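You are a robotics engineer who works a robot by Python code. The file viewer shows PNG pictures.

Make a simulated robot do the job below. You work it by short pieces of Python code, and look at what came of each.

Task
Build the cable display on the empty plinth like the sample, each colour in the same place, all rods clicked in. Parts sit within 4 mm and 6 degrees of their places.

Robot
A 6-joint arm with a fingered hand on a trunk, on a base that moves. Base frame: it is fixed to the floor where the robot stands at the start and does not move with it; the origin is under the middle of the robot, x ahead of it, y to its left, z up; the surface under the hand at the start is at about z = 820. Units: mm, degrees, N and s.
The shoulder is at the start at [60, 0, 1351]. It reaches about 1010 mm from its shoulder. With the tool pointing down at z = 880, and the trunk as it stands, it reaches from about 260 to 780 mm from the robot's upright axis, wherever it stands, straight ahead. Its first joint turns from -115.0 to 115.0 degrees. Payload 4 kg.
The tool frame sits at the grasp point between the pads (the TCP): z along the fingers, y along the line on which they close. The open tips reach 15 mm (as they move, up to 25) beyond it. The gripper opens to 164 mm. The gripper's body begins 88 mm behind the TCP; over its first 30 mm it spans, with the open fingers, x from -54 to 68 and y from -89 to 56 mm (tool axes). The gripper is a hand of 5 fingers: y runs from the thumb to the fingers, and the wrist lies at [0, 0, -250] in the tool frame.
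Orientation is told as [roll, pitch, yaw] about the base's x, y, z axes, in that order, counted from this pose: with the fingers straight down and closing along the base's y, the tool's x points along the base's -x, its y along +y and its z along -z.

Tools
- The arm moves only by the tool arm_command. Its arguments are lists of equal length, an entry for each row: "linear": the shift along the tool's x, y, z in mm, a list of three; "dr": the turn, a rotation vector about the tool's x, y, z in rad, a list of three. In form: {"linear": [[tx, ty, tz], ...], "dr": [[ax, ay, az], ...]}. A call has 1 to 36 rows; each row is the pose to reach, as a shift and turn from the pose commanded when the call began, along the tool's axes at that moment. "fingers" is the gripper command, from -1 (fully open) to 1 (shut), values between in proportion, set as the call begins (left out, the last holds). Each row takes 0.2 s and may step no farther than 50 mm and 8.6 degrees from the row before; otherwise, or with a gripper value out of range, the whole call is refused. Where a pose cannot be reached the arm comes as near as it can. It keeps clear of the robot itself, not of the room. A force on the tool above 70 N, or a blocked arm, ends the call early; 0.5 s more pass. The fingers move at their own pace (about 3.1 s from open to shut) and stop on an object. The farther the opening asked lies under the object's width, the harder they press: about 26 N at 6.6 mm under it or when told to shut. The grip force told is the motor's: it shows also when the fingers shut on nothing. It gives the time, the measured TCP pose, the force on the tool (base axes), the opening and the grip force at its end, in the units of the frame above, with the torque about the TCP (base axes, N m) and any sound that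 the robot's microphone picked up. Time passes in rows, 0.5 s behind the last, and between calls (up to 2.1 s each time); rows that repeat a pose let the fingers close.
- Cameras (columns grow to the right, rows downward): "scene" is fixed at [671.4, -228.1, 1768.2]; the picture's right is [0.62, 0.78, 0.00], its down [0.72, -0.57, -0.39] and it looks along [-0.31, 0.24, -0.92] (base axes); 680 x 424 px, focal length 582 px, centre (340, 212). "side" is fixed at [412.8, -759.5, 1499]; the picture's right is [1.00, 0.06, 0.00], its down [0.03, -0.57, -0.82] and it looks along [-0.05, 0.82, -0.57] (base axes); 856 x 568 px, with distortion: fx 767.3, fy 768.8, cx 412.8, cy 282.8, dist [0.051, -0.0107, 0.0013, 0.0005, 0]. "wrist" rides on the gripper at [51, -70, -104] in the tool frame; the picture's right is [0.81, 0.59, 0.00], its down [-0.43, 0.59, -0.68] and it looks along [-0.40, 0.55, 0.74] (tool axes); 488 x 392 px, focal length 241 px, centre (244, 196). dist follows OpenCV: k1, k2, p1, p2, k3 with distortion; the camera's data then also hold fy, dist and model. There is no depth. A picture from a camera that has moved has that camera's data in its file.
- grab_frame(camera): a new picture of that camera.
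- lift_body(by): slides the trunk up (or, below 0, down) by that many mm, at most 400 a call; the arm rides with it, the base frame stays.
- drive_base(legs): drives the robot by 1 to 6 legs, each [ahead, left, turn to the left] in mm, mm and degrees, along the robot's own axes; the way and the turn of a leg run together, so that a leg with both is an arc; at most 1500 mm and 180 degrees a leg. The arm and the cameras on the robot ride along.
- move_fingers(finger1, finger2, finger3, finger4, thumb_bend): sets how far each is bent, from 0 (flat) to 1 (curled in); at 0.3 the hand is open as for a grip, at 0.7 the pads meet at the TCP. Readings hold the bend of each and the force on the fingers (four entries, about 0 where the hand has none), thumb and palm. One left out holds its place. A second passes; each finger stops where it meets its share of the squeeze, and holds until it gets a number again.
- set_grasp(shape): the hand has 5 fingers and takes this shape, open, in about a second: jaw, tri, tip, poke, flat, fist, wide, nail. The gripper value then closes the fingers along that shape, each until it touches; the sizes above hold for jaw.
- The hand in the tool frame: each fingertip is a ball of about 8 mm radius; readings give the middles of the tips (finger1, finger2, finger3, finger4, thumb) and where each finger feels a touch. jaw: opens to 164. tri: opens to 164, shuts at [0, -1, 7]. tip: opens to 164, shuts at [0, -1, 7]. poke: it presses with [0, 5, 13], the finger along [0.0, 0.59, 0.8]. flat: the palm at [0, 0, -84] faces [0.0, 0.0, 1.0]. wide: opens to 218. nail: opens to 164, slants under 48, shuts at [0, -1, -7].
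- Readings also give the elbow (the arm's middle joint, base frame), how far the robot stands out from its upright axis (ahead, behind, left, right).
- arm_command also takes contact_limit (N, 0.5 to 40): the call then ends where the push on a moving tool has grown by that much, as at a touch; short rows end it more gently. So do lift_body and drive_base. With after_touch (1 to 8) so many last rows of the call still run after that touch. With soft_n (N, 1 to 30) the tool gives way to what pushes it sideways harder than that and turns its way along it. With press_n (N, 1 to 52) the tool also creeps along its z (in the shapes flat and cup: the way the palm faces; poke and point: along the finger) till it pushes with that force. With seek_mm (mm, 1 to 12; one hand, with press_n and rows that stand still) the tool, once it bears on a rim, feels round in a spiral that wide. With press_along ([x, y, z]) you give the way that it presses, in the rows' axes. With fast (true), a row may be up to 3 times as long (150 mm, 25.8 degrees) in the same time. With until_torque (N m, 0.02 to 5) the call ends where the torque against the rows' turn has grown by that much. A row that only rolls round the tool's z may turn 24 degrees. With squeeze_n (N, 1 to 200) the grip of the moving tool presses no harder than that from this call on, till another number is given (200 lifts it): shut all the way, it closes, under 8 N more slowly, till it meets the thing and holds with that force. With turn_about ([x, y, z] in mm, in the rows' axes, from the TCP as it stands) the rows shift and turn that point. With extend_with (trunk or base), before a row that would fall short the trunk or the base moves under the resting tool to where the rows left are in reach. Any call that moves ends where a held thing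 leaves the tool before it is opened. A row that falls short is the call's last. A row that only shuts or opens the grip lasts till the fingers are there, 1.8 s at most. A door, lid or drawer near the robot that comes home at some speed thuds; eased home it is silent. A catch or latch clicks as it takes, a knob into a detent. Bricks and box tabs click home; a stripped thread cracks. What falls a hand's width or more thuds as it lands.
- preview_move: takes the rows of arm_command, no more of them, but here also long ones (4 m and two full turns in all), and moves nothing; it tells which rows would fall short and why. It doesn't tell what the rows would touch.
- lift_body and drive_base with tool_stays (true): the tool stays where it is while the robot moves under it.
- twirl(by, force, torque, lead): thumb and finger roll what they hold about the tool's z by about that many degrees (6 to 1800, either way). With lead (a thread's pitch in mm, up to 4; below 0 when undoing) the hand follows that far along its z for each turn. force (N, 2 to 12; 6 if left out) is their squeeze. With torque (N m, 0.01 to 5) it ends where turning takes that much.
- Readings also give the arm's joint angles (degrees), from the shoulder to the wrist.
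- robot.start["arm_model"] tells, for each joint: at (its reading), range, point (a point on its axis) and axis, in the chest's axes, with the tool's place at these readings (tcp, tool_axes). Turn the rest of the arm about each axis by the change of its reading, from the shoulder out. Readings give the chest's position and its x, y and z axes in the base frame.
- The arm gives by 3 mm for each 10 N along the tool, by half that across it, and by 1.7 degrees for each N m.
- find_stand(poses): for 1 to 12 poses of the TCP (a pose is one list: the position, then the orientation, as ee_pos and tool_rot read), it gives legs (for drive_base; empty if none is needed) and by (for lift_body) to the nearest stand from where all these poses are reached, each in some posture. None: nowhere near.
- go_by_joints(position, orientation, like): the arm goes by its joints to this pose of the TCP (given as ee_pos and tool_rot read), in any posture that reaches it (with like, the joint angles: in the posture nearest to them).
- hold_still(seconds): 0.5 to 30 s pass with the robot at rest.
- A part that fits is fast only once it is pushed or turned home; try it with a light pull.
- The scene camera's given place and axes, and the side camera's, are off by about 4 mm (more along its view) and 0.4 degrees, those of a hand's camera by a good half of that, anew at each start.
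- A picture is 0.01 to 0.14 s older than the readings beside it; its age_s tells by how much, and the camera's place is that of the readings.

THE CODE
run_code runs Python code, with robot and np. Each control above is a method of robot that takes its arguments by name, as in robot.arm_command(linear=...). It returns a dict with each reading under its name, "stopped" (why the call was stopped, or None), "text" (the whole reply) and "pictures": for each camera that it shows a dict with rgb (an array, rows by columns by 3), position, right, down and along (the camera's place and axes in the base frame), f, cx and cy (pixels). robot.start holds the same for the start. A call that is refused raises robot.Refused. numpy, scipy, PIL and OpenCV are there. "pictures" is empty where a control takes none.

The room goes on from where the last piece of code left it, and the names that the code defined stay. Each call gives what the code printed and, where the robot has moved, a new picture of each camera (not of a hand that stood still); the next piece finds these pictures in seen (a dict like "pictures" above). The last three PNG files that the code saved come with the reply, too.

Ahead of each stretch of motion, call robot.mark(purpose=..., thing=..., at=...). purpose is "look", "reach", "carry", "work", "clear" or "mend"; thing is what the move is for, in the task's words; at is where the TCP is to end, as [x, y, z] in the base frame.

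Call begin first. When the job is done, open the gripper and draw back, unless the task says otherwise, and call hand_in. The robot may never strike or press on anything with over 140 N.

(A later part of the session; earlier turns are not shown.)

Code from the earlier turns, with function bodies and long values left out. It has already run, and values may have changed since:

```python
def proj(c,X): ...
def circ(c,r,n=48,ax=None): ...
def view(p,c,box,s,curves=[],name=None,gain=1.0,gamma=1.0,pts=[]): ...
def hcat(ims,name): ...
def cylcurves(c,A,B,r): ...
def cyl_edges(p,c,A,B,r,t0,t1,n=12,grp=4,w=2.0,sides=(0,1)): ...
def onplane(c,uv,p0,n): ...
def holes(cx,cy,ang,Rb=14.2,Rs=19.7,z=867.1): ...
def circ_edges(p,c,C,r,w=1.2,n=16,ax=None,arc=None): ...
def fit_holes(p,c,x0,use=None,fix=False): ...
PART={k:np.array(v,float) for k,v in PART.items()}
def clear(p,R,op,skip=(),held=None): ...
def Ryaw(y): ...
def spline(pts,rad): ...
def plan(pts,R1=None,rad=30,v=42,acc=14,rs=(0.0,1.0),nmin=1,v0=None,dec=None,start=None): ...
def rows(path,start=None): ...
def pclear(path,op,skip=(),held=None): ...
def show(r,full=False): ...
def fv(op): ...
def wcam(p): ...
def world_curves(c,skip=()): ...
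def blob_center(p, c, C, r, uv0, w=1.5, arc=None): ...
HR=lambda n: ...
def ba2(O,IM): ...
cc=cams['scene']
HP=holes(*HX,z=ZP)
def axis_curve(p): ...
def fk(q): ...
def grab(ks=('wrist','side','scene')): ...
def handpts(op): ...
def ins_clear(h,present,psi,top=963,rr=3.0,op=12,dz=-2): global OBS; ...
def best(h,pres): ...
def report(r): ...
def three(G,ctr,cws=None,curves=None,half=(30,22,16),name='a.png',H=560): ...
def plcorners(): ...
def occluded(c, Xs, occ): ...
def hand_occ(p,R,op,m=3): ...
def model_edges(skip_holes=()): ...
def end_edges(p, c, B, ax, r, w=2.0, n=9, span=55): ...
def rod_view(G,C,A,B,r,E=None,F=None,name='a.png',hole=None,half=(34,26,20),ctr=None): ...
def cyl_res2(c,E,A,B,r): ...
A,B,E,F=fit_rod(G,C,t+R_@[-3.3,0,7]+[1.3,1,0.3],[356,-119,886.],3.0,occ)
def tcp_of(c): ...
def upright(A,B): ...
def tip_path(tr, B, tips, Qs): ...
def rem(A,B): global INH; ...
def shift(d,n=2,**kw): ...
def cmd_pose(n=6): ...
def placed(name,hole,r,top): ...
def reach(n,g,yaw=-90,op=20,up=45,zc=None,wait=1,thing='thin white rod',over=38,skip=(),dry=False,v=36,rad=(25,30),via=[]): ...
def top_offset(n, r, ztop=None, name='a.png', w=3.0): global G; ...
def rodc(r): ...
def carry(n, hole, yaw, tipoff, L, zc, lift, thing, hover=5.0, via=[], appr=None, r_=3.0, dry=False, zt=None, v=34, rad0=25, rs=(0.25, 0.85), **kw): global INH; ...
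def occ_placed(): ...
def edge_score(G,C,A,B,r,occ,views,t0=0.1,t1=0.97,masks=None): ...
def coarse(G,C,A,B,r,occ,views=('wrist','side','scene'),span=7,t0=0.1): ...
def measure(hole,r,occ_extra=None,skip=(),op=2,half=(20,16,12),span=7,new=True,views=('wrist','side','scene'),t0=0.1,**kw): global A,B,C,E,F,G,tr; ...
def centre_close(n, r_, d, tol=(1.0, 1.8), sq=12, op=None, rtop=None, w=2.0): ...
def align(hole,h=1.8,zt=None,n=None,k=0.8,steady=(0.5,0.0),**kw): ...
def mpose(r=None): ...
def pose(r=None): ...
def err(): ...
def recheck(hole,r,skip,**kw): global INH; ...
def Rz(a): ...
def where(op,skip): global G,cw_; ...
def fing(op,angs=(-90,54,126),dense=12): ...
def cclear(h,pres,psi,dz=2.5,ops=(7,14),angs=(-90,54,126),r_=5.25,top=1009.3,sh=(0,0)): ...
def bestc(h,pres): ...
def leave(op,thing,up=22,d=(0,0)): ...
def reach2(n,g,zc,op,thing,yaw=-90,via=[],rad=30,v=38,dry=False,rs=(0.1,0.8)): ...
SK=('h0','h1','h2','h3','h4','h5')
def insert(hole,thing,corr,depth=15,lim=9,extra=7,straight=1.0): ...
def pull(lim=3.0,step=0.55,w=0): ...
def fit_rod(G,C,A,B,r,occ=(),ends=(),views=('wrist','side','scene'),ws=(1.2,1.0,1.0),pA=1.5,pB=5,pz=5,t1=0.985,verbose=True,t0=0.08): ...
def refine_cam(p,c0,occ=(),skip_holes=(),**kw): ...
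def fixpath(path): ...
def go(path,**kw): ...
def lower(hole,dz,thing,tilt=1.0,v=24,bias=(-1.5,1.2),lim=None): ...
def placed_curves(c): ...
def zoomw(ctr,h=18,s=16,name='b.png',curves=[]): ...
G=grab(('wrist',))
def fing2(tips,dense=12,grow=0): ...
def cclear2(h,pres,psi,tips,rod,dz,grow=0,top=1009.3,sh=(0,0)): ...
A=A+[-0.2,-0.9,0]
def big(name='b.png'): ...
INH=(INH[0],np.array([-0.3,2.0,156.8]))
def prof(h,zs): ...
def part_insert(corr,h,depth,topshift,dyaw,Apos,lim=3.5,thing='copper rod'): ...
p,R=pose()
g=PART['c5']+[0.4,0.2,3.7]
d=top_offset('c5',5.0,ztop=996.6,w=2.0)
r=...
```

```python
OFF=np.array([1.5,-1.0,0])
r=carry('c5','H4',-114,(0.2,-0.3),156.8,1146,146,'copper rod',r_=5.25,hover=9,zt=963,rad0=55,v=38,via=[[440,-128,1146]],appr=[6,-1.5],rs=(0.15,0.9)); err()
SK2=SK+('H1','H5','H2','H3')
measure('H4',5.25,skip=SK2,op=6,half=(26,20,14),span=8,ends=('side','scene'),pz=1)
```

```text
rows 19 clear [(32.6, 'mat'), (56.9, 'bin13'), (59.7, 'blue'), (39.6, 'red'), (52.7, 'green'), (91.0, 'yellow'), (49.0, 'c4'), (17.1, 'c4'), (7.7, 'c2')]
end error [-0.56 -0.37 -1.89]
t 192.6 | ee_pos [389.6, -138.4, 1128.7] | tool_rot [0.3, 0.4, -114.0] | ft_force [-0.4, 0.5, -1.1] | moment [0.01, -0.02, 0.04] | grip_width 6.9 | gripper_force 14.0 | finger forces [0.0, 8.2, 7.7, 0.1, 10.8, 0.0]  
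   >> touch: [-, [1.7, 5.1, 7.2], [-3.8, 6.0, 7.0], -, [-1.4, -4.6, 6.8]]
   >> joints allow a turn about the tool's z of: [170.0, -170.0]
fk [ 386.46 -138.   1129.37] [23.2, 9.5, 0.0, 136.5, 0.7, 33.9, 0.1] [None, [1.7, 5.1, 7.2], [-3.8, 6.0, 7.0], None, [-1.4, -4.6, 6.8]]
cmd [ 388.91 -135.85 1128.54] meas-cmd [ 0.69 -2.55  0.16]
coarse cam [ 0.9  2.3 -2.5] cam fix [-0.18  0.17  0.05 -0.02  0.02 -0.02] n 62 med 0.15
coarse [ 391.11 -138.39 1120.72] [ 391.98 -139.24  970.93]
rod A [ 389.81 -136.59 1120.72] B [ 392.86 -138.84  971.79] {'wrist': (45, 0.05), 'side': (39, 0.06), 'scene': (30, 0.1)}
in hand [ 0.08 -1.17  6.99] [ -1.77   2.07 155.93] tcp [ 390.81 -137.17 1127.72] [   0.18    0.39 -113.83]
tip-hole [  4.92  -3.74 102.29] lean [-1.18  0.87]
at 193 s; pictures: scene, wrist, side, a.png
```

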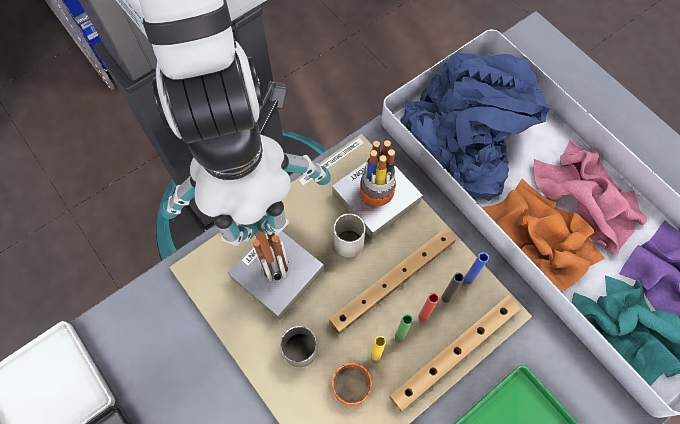

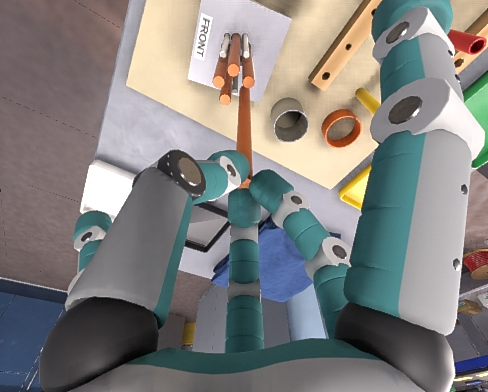

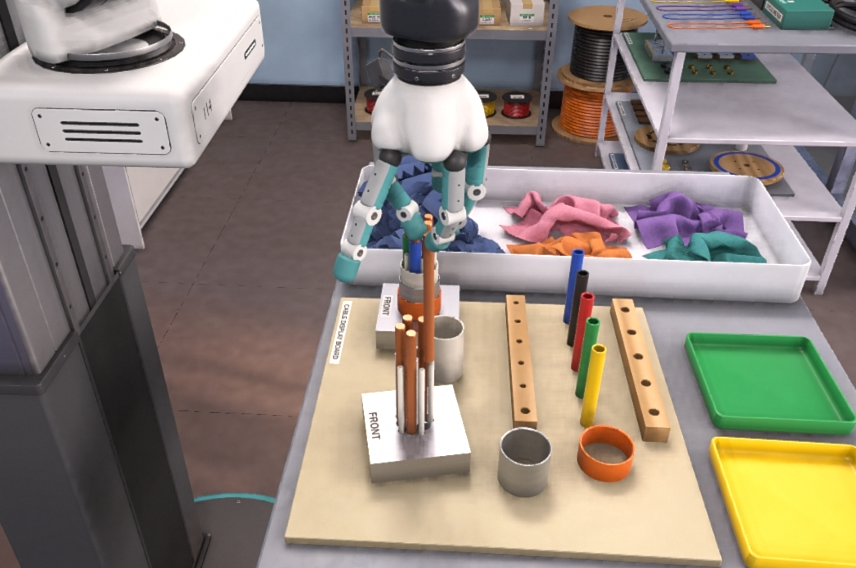

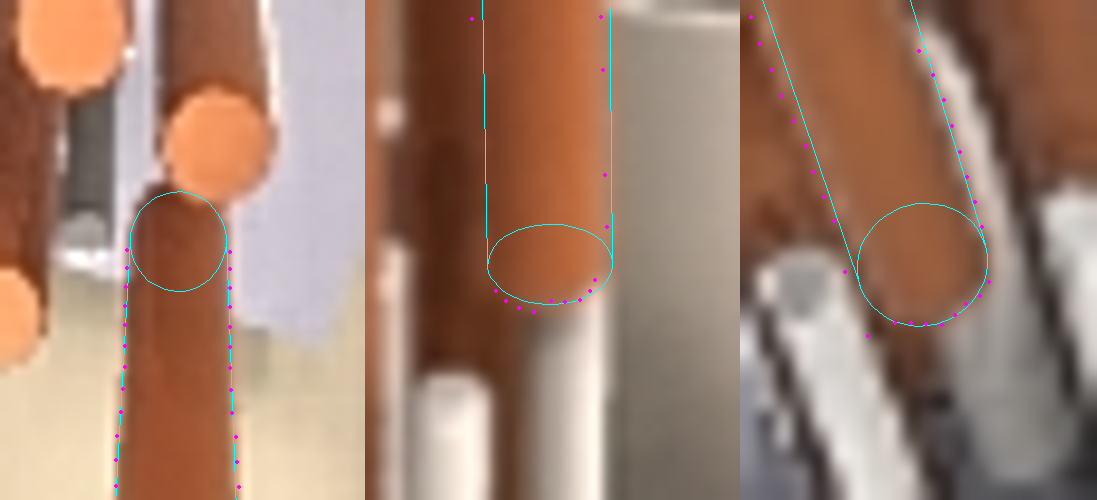

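```python
import inspect
print(pose(), INH)
```

```text
(array([ 388.91, -135.85, 1128.54]), array([[ 0.41,  0.91,  0.01],
       [ 0.91, -0.41,  0.  ],
       [ 0.01,  0.01, -1.  ]])) (array([ 0.08, -1.17,  6.99]), array([ -1.77,   2.07, 155.93]))
at 193 s; pictures: none, as the robot has not moved
```

```python
r=lower('H4',97.5,'copper rod',bias=(-0.9,0.6))
print(r['ft_force'],r.get('sound'))
INH=(INH[0],np.r_[INH[1][:2],156.8])
recheck('H4',5.25,SK2,op=6,half=(26,20,14))
```

```text
t 194.8 | ee_pos [386.7, -135.4, 1032.0] | tool_rot [-1.4, 0.5, -113.9] | ft_force [0.8, -0.7, -1.2] | moment [0.0, 0.0, -0.02] | grip_width 7.1 | gripper_force 14.0 | finger forces [0.1, 8.2, 8.0, 0.0, 10.8, 0.1]  
   >> touch: [-, [2.9, 5.1, 6.6], [-3.3, 6.2, 7.5], -, [-1.3, -4.0, 7.3]]
   >> joints allow a turn about the tool's z of: [170.0, -170.0]
cmd [ 385.8  -134.06 1031.36] meas-cmd [ 0.9  -1.34  0.64]
[0.8, -0.7, -1.2] None
coarse cam [2.3 2.3 0.5] cam fix [ 0.07 -0.31 -1.11 -0.01 -0.02 -0.  ] n 73 med 0.12
rod A [ 387.76 -133.72 1024.32] B [ 387.47 -134.7   874.47] {'wrist': (4, 0.07), 'side': (11, 0.05), 'scene': (20, 0.07)}
in hand [ 0.33 -0.85  6.99] [ -1.93   2.88 156.78] tcp [ 388.53 -134.49 1031.29] [  -1.37    0.48 -113.9 ]
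tip-hole [-0.48  0.4   4.97] lean [0.11 0.38]
at 195 s; pictures: scene, wrist, side, a.png
```

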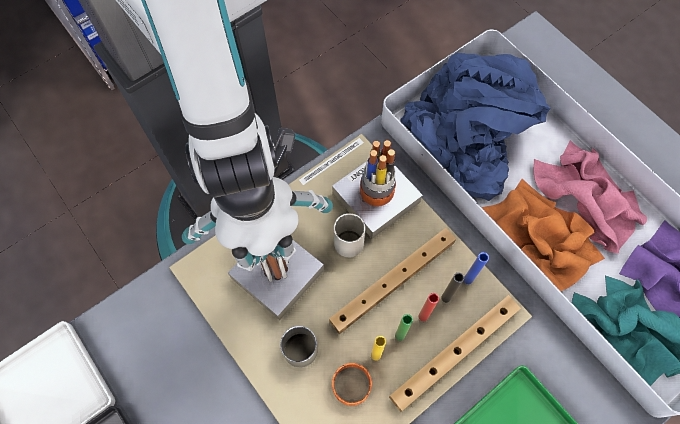

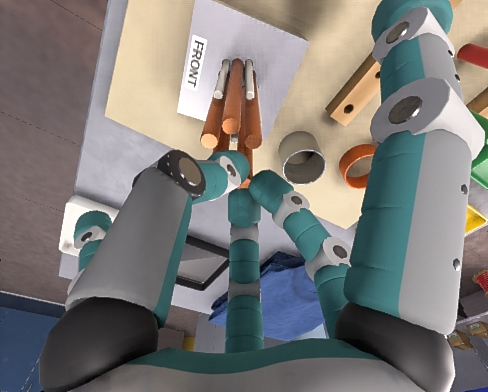

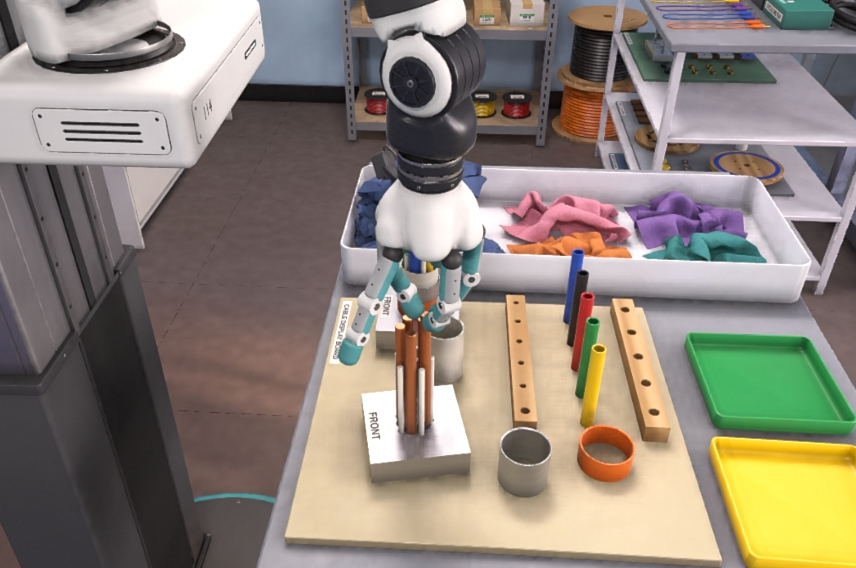

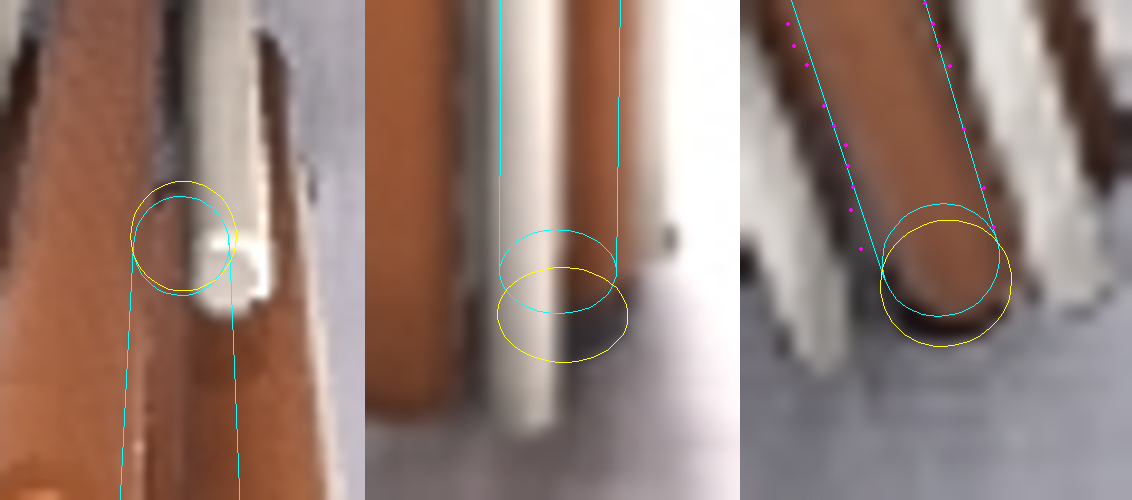

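```python
r=part_insert((0.3,-0.25),4.5,11.3,(0.0,-0.6),0,A)
print(r['stopped'])
t,R_=where(6,SK2+('H4',))
```

```text
t 196.1 | ee_pos [386.6, -134.6, 1027.4] | tool_rot [-1.4, 0.5, -113.9] | ft_force [0.8, -0.1, 1.0] | moment [-0.01, 0.02, 0.01] | grip_width 7.2 | gripper_force 14.4 | finger forces [0.0, 8.4, 8.9, 0.0, 11.9, 0.1] | STOP stopped in row 4: the force on the tool changed by as much as was asked; the commanded pose now lies on the row's line, as far along as the tool got
   >> touch: [-, [1.6, 5.3, 7.2], [-3.9, 5.8, 6.3], -, [-1.2, -5.0, 7.0]]
   >> joints allow a turn about the tool's z of: [170.0, -170.0]
   >> stopped in row 4: the force on the tool changed by as much as was asked; the commanded pose now lies on the row's line, as far along as the tool got
depth 0.3
stopped in row 4: the force on the tool changed by as much as was asked; the commanded pose now lies on the row's line, as far along as the tool got
coarse cam [ 2.3  2.3 -2.5] cam fix [ 0.08  0.18  1.28 -0.    0.   -0.04] n 73 med 0.14
true [ 388.38 -133.65 1027.26] [  -1.38    0.49 -113.88]
cmd [ 386.17 -134.15 1026.53] meas-cmd [ 0.43 -0.45  0.87]
at 196 s; pictures: scene, wrist, side
```

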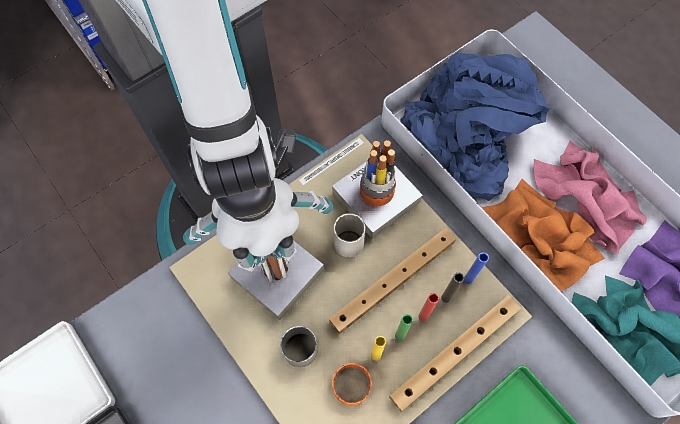

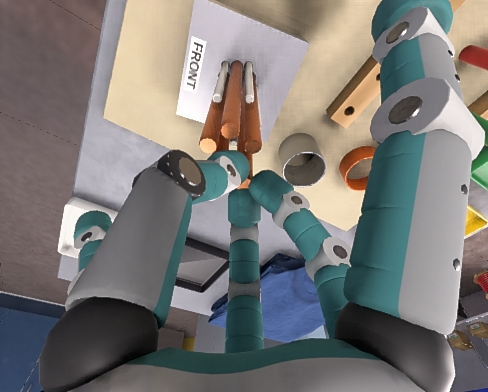

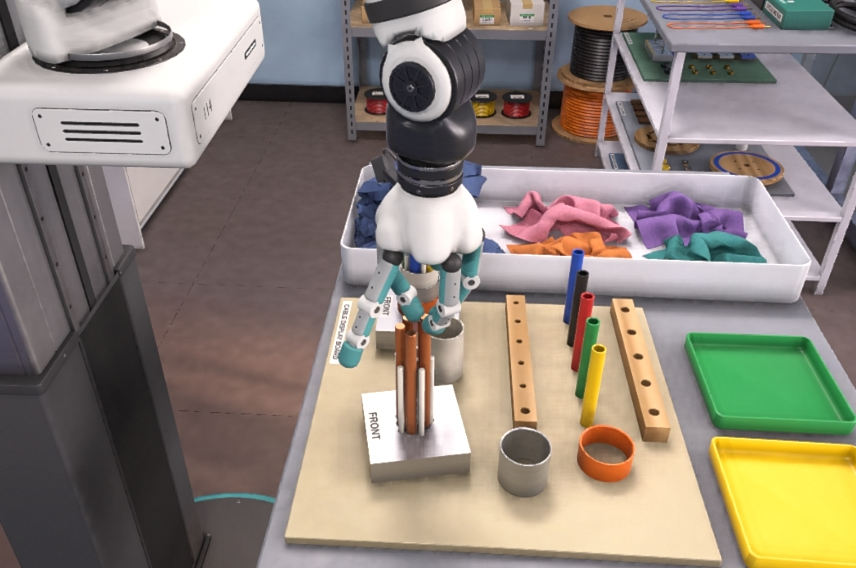

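```python
INH=(INH[0],np.r_[INH[1][:2],157.6])
recheck('H4',5.25,SK2+('H4',),op=6,half=(26,20,14))
```

```text
coarse cam [ 2.3  2.3 -2.5] cam fix [ 0.08  0.18  1.16 -0.    0.   -0.04] n 73 med 0.14
rod A [ 387.6  -133.45 1020.18] B [ 388.42 -133.79  869.51] {'wrist': (3, 0.05), 'side': (20, 0.03), 'scene': (16, 0.12)}
in hand [-0.18 -0.63  6.98] [ -1.45   3.88 157.58] tcp [ 388.38 -133.65 1027.14] [  -1.38    0.49 -113.88]
tip-hole [0.47 1.32 0.01] lean [-0.31  0.13]
at 196 s; pictures: a.png
```

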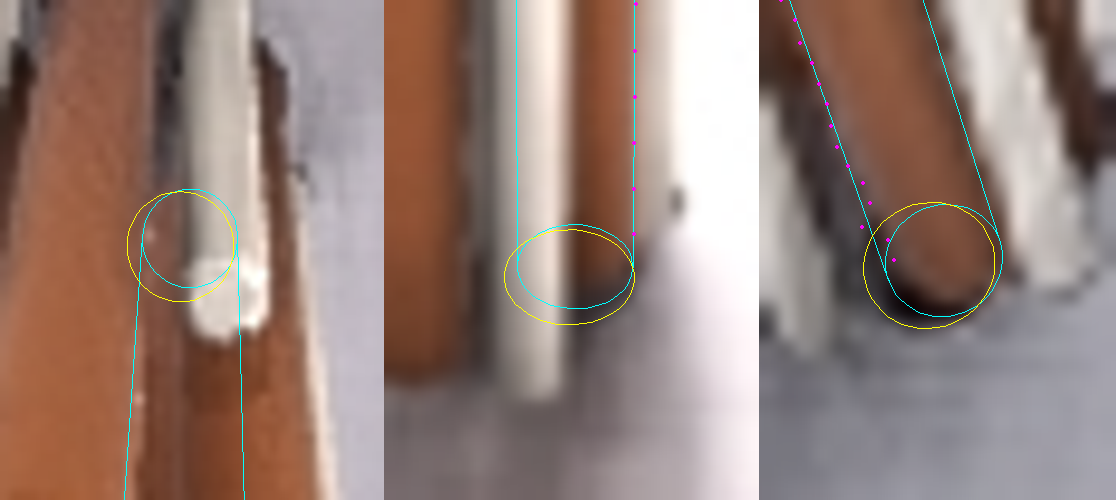

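```python
u2,v2=proj(cc,B)
hc=[(circ(HP[k],5.9 if k[0]=='H' else 3.2),(255,255,0)) for k in ('H4','h3','h4')]
hcat([view(G['scene'],cc,(u2-16,v2-30,u2+14,v2+10),18,cylcurves(cc,A,B,5.25)+hc,gamma=0.7),view(G['scene'],cc,(u2-16,v2-30,u2+14,v2+10),18,gamma=0.7)],'b.png')
```

```text
at 196 s; pictures: b.png
```

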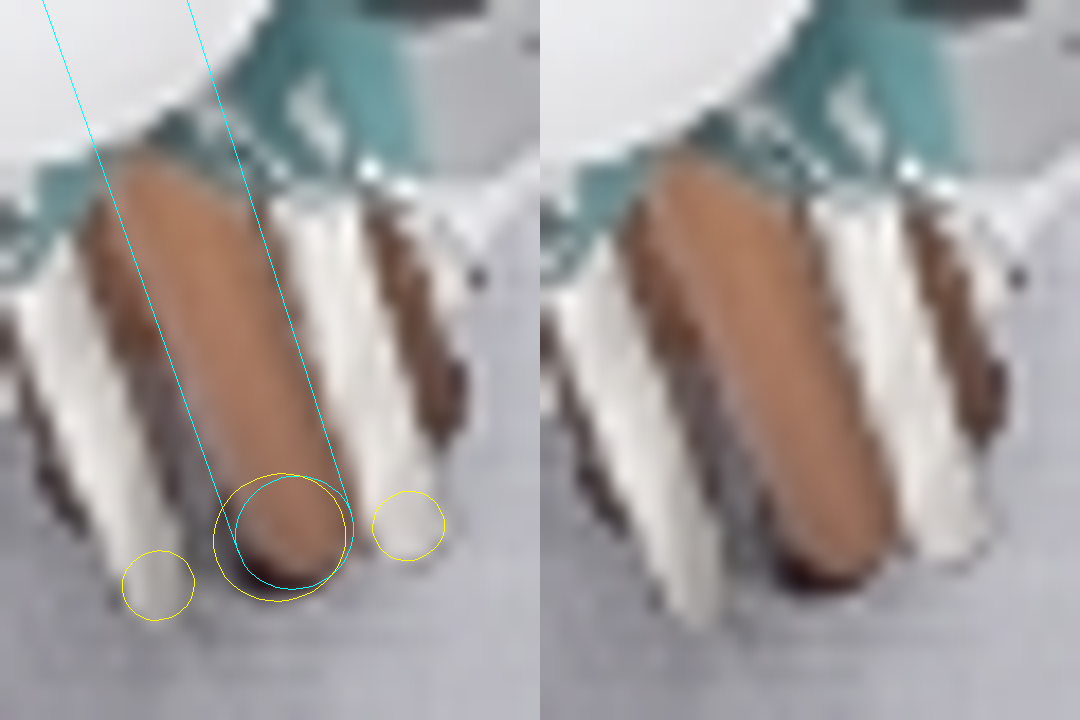

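```python
p,R=pose()
robot.mark(purpose="work",thing="copper rod",at=(p+[-0.3,-1.4,1.3]).round(1).tolist())
r=go([(p+[0,-0.3,1.3],R),(p+[-0.3,-1.4,1.3],R)])
recheck('H4',5.25,SK2+('H4',),op=6,half=(26,20,14))
u2,v2=proj(cc,B)
hcat([view(G['scene'],cc,(u2-16,v2-20,u2+14,v2+10),18,cylcurves(cc,A,B,5.25)+hc,gamma=0.7),view(G['scene'],cc,(u2-16,v2-20,u2+14,v2+10),18,gamma=0.7)],'b.png')
```

```text
t 196.6 | ee_pos [386.8, -137.8, 1027.7] | tool_rot [-1.4, 0.5, -113.9] | ft_force [-1.0, -0.3, -1.1] | moment [-0.03, -0.02, -0.01] | grip_width 7.2 | gripper_force 13.9 | finger forces [0.1, 8.4, 8.4, 0.1, 11.3, 0.1]  
   >> touch: [-, [2.0, 4.8, 6.8], [-4.2, 5.5, 7.1], -, [-1.3, -5.2, 7.3]]
   >> joints allow a turn about the tool's z of: [170.0, -170.0]
coarse cam [ 0.9  0.9 -2.5] cam fix [ 0.18  0.13  0.96 -0.01 -0.04 -0.01] n 72 med 0.13
rod A [ 387.35 -134.78 1020.21] B [ 388.58 -134.71  869.54] {'wrist': (3, 0.03), 'side': (22, 0.03), 'scene': (19, 0.11)}
in hand [-0.06 -0.69  6.98] [ -0.79   3.93 157.58] tcp [ 388.13 -135.13 1027.18] [  -1.34    0.49 -113.88]
tip-hole [0.63 0.4  0.04] lean [-0.47 -0.03]
at 197 s; pictures: scene, wrist, side, a.png, b.png
```

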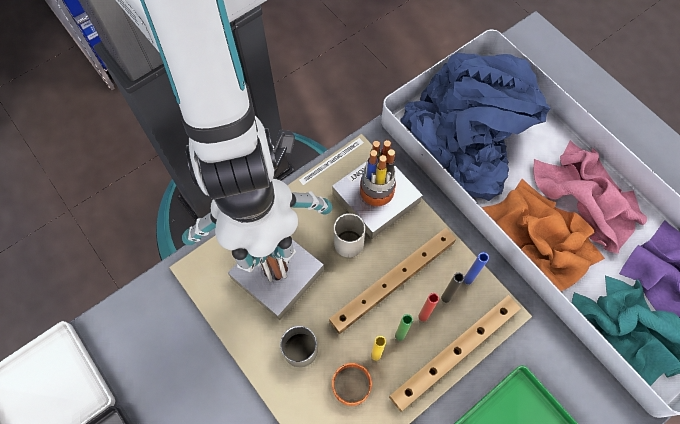

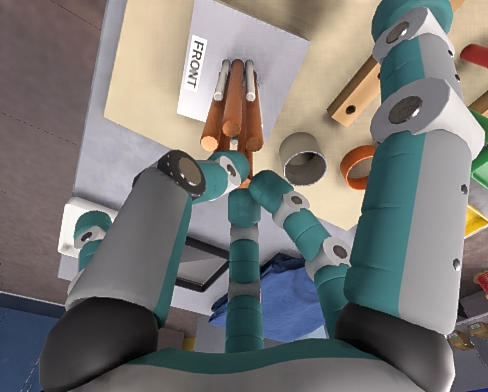

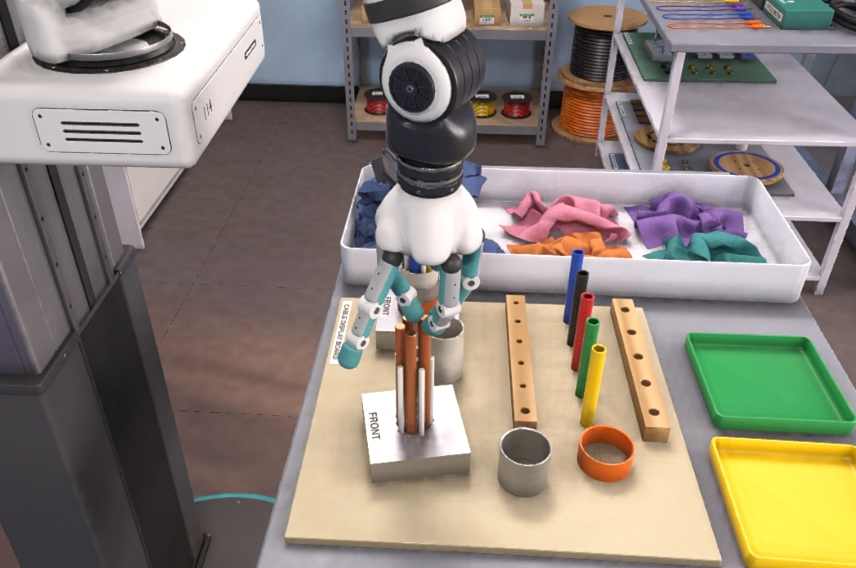

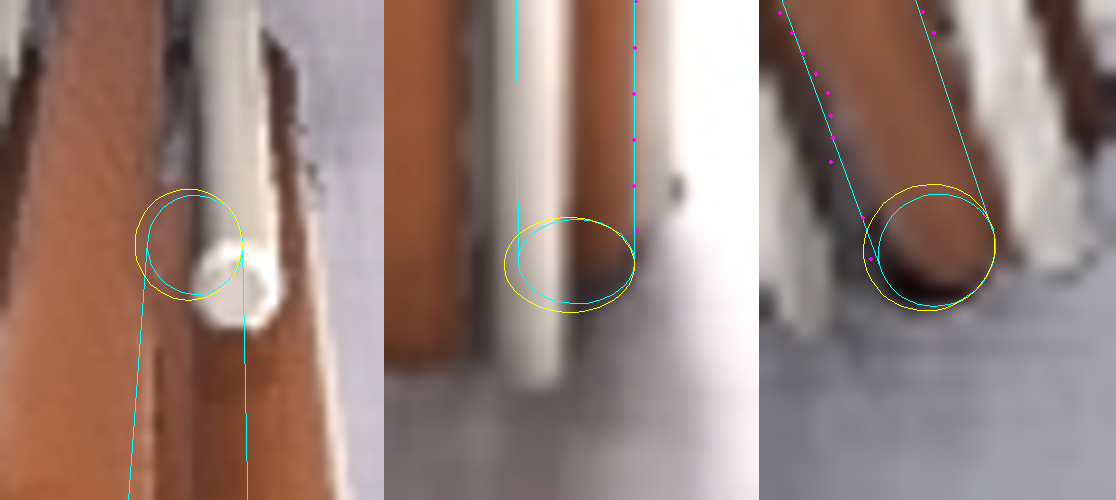

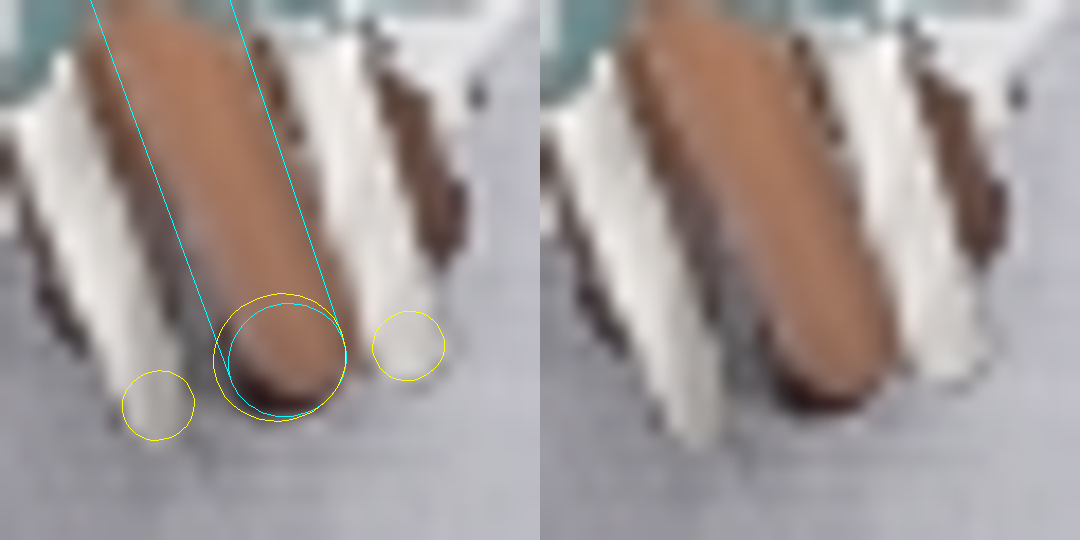

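```python
p,R=pose()
robot.mark(purpose="work",thing="copper rod",at=(p+[-0.3,-0.7,2.0]).round(1).tolist())
r=go([(p+[0,0,1.6],R),(p+[-0.3,-0.7,2.0],R)])
recheck('H4',5.25,SK2+('H4',),op=6,half=(26,20,14))
u2,v2=proj(cc,B)
hcat([view(G['scene'],cc,(u2-16,v2-20,u2+14,v2+10),18,cylcurves(cc,A,B,5.25)+hc,gamma=0.7),view(G['scene'],cc,(u2-16,v2-20,u2+14,v2+10),18,gamma=0.7)],'b.png')
```

```text
t 197.4 | ee_pos [386.3, -135.9, 1029.7] | tool_rot [-1.4, 0.5, -113.9] | ft_force [0.5, -0.1, -0.8] | moment [0.0, 0.03, 0.03] | grip_width 7.2 | gripper_force 13.8 | finger forces [0.0, 8.3, 8.5, 0.1, 11.0, 0.0]  
   >> touch: [-, [1.8, 5.2, 7.3], [-3.9, 5.2, 7.6], -, [-0.7, -5.1, 7.3]]
   >> joints allow a turn about the tool's z of: [170.0, -170.0]
coarse cam [ 1.6  1.6 -2.5] cam fix [ 0.13  0.24  1.36 -0.01 -0.02 -0.02] n 72 med 0.17
rod A [ 386.63 -136.92 1022.26] B [ 387.6  -135.47  871.59] {'wrist': (4, 0.02), 'side': (11, 0.05), 'scene': (30, 0.06)}
in hand [-1.03  0.24  6.95] [ -0.67   3.92 157.59] tcp [ 386.94 -136.   1029.23] [  -1.28    0.51 -113.85]
tip-hole [-0.35 -0.37  2.09] lean [-0.37 -0.55]
at 197 s; pictures: scene, wrist, side, a.png, b.png
```

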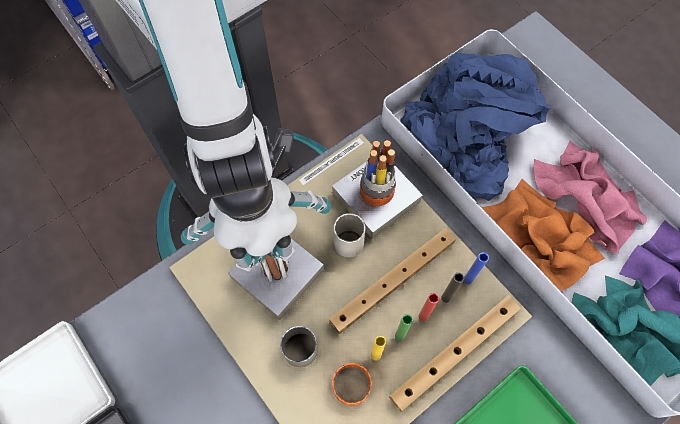

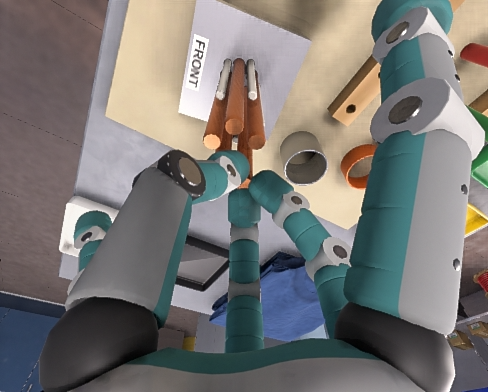

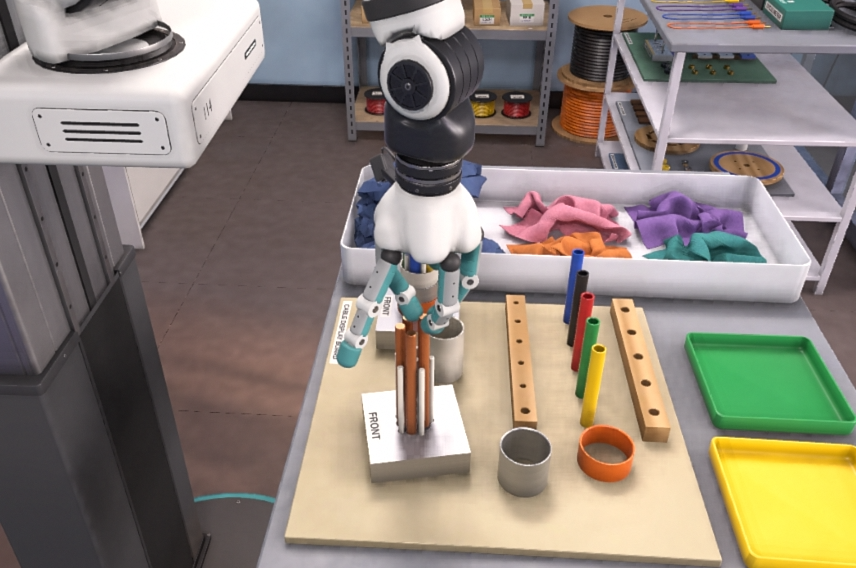

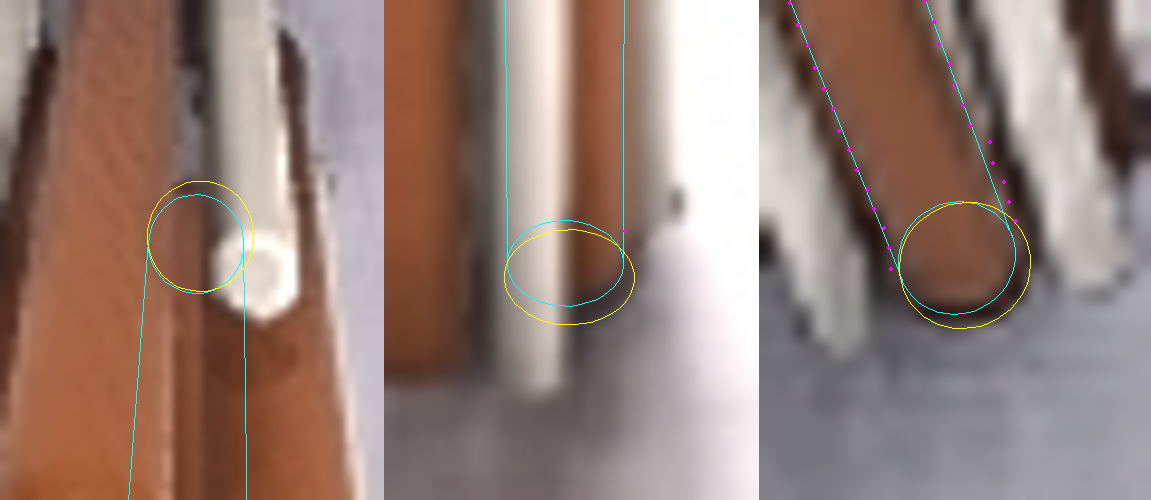

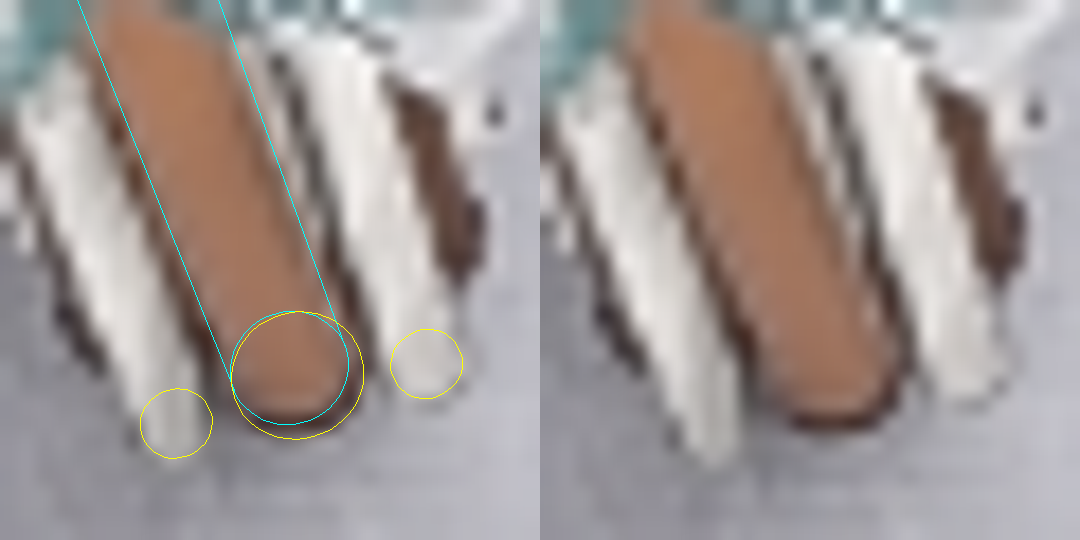

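```python
r=part_insert((0.25,0.0),2.1,11.3,(0.5,0.4),0,A)
print(r['stopped'])
t,R_=where(6,SK2+('H4',))
```

```text
t 199.2 | ee_pos [384.8, -135.8, 1016.1] | tool_rot [-1.4, 0.5, -113.9] | ft_force [-1.0, -0.8, -1.6] | moment [-0.01, 0.02, 0.0] | grip_width 7.3 | gripper_force 13.7 | finger forces [0.1, 7.6, 8.6, 0.0, 10.6, 0.0]  
   >> touch: [-, [2.0, 4.6, 7.1], [-3.9, 5.3, 7.0], -, [-0.6, -4.9, 6.9]]
   >> joints allow a turn about the tool's z of: [170.0, -170.0]
depth 11.5
None
coarse cam [ 1.6  1.6 -1. ] cam fix [-0.06  0.05  0.49 -0.01 -0.   -0.03] n 73 med 0.16
true [ 387.61 -136.04 1015.73] [  -1.47    0.53 -113.87]
cmd [ 386.41 -135.81 1016.34] meas-cmd [-1.61  0.01 -0.24]
at 199 s; pictures: scene, wrist, side
```

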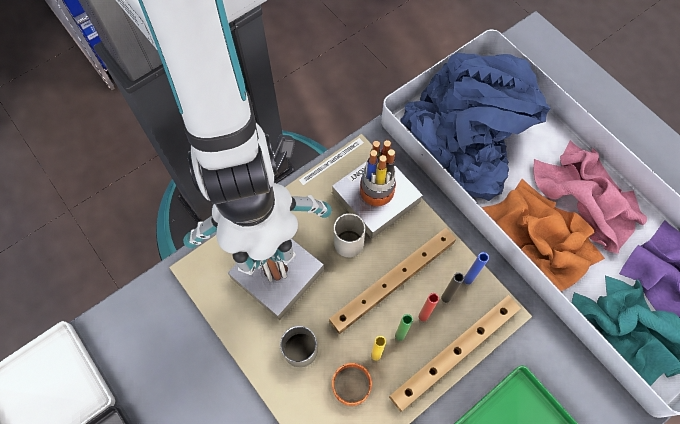

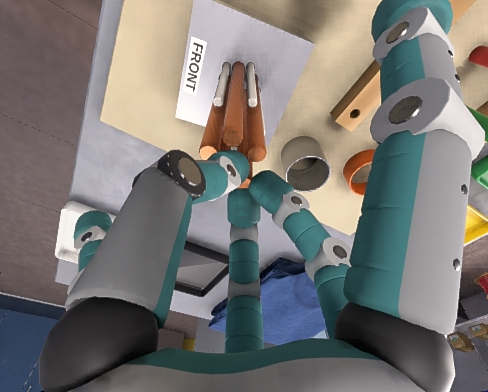

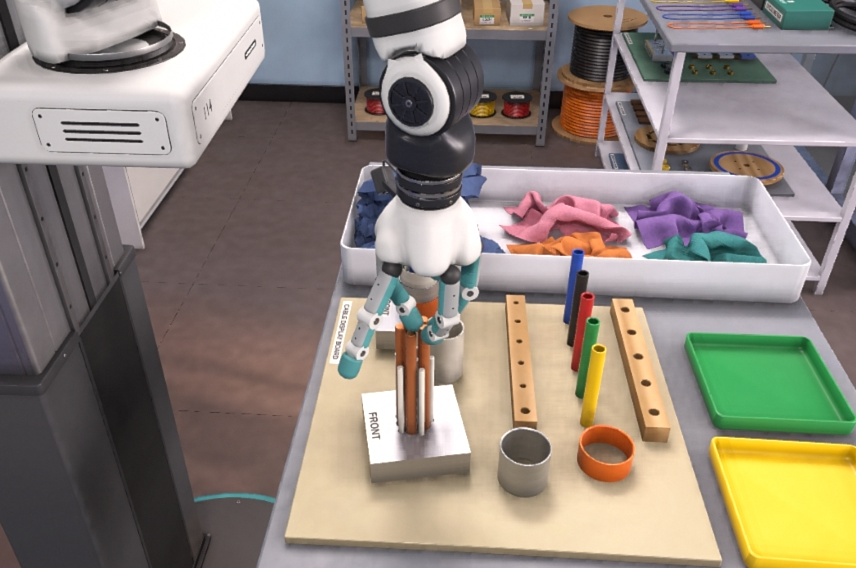

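```python
p,R=pose()
robot.mark(purpose="work",thing="copper rod",at=(p+[0,0,-6]).round(1).tolist())
r=go([(p+[0.15,0.4,-1.8*(i+1)],R) for i in range(6)],contact_limit=9)
print([ (k,v) for k,v in r.items() if 'sound' in k or 'hear' in k], p[2]-pose()[0][2])
```

```text
t 201.2 | ee_pos [386.2, -134.7, 1011.9] | tool_rot [-1.4, 0.5, -113.9] | ft_force [-0.7, 0.6, 2.3] | moment [0.03, 0.03, -0.02] | grip_width 8.0 | gripper_force 13.6 | finger forces [0.0, 8.4, 9.6, 0.0, 13.8, 0.0] | STOP stopped in row 6: the force on the tool changed by as much as was asked; the commanded pose now lies on the row's line, as far along as the tool got
   >> touch: [-, [2.0, 5.2, 6.3], [-3.8, 5.9, 6.6], -, [-0.9, -5.3, 6.9]]
   >> joints allow a turn about the tool's z of: [170.0, -170.0]
   >> heard: snap
   >> stopped in row 6: the force on the tool changed by as much as was asked; the commanded pose now lies on the row's line, as far along as the tool got
[('heard', 'snap')] 6.4491321572086235
at 201 s; pictures: scene, wrist, side
```

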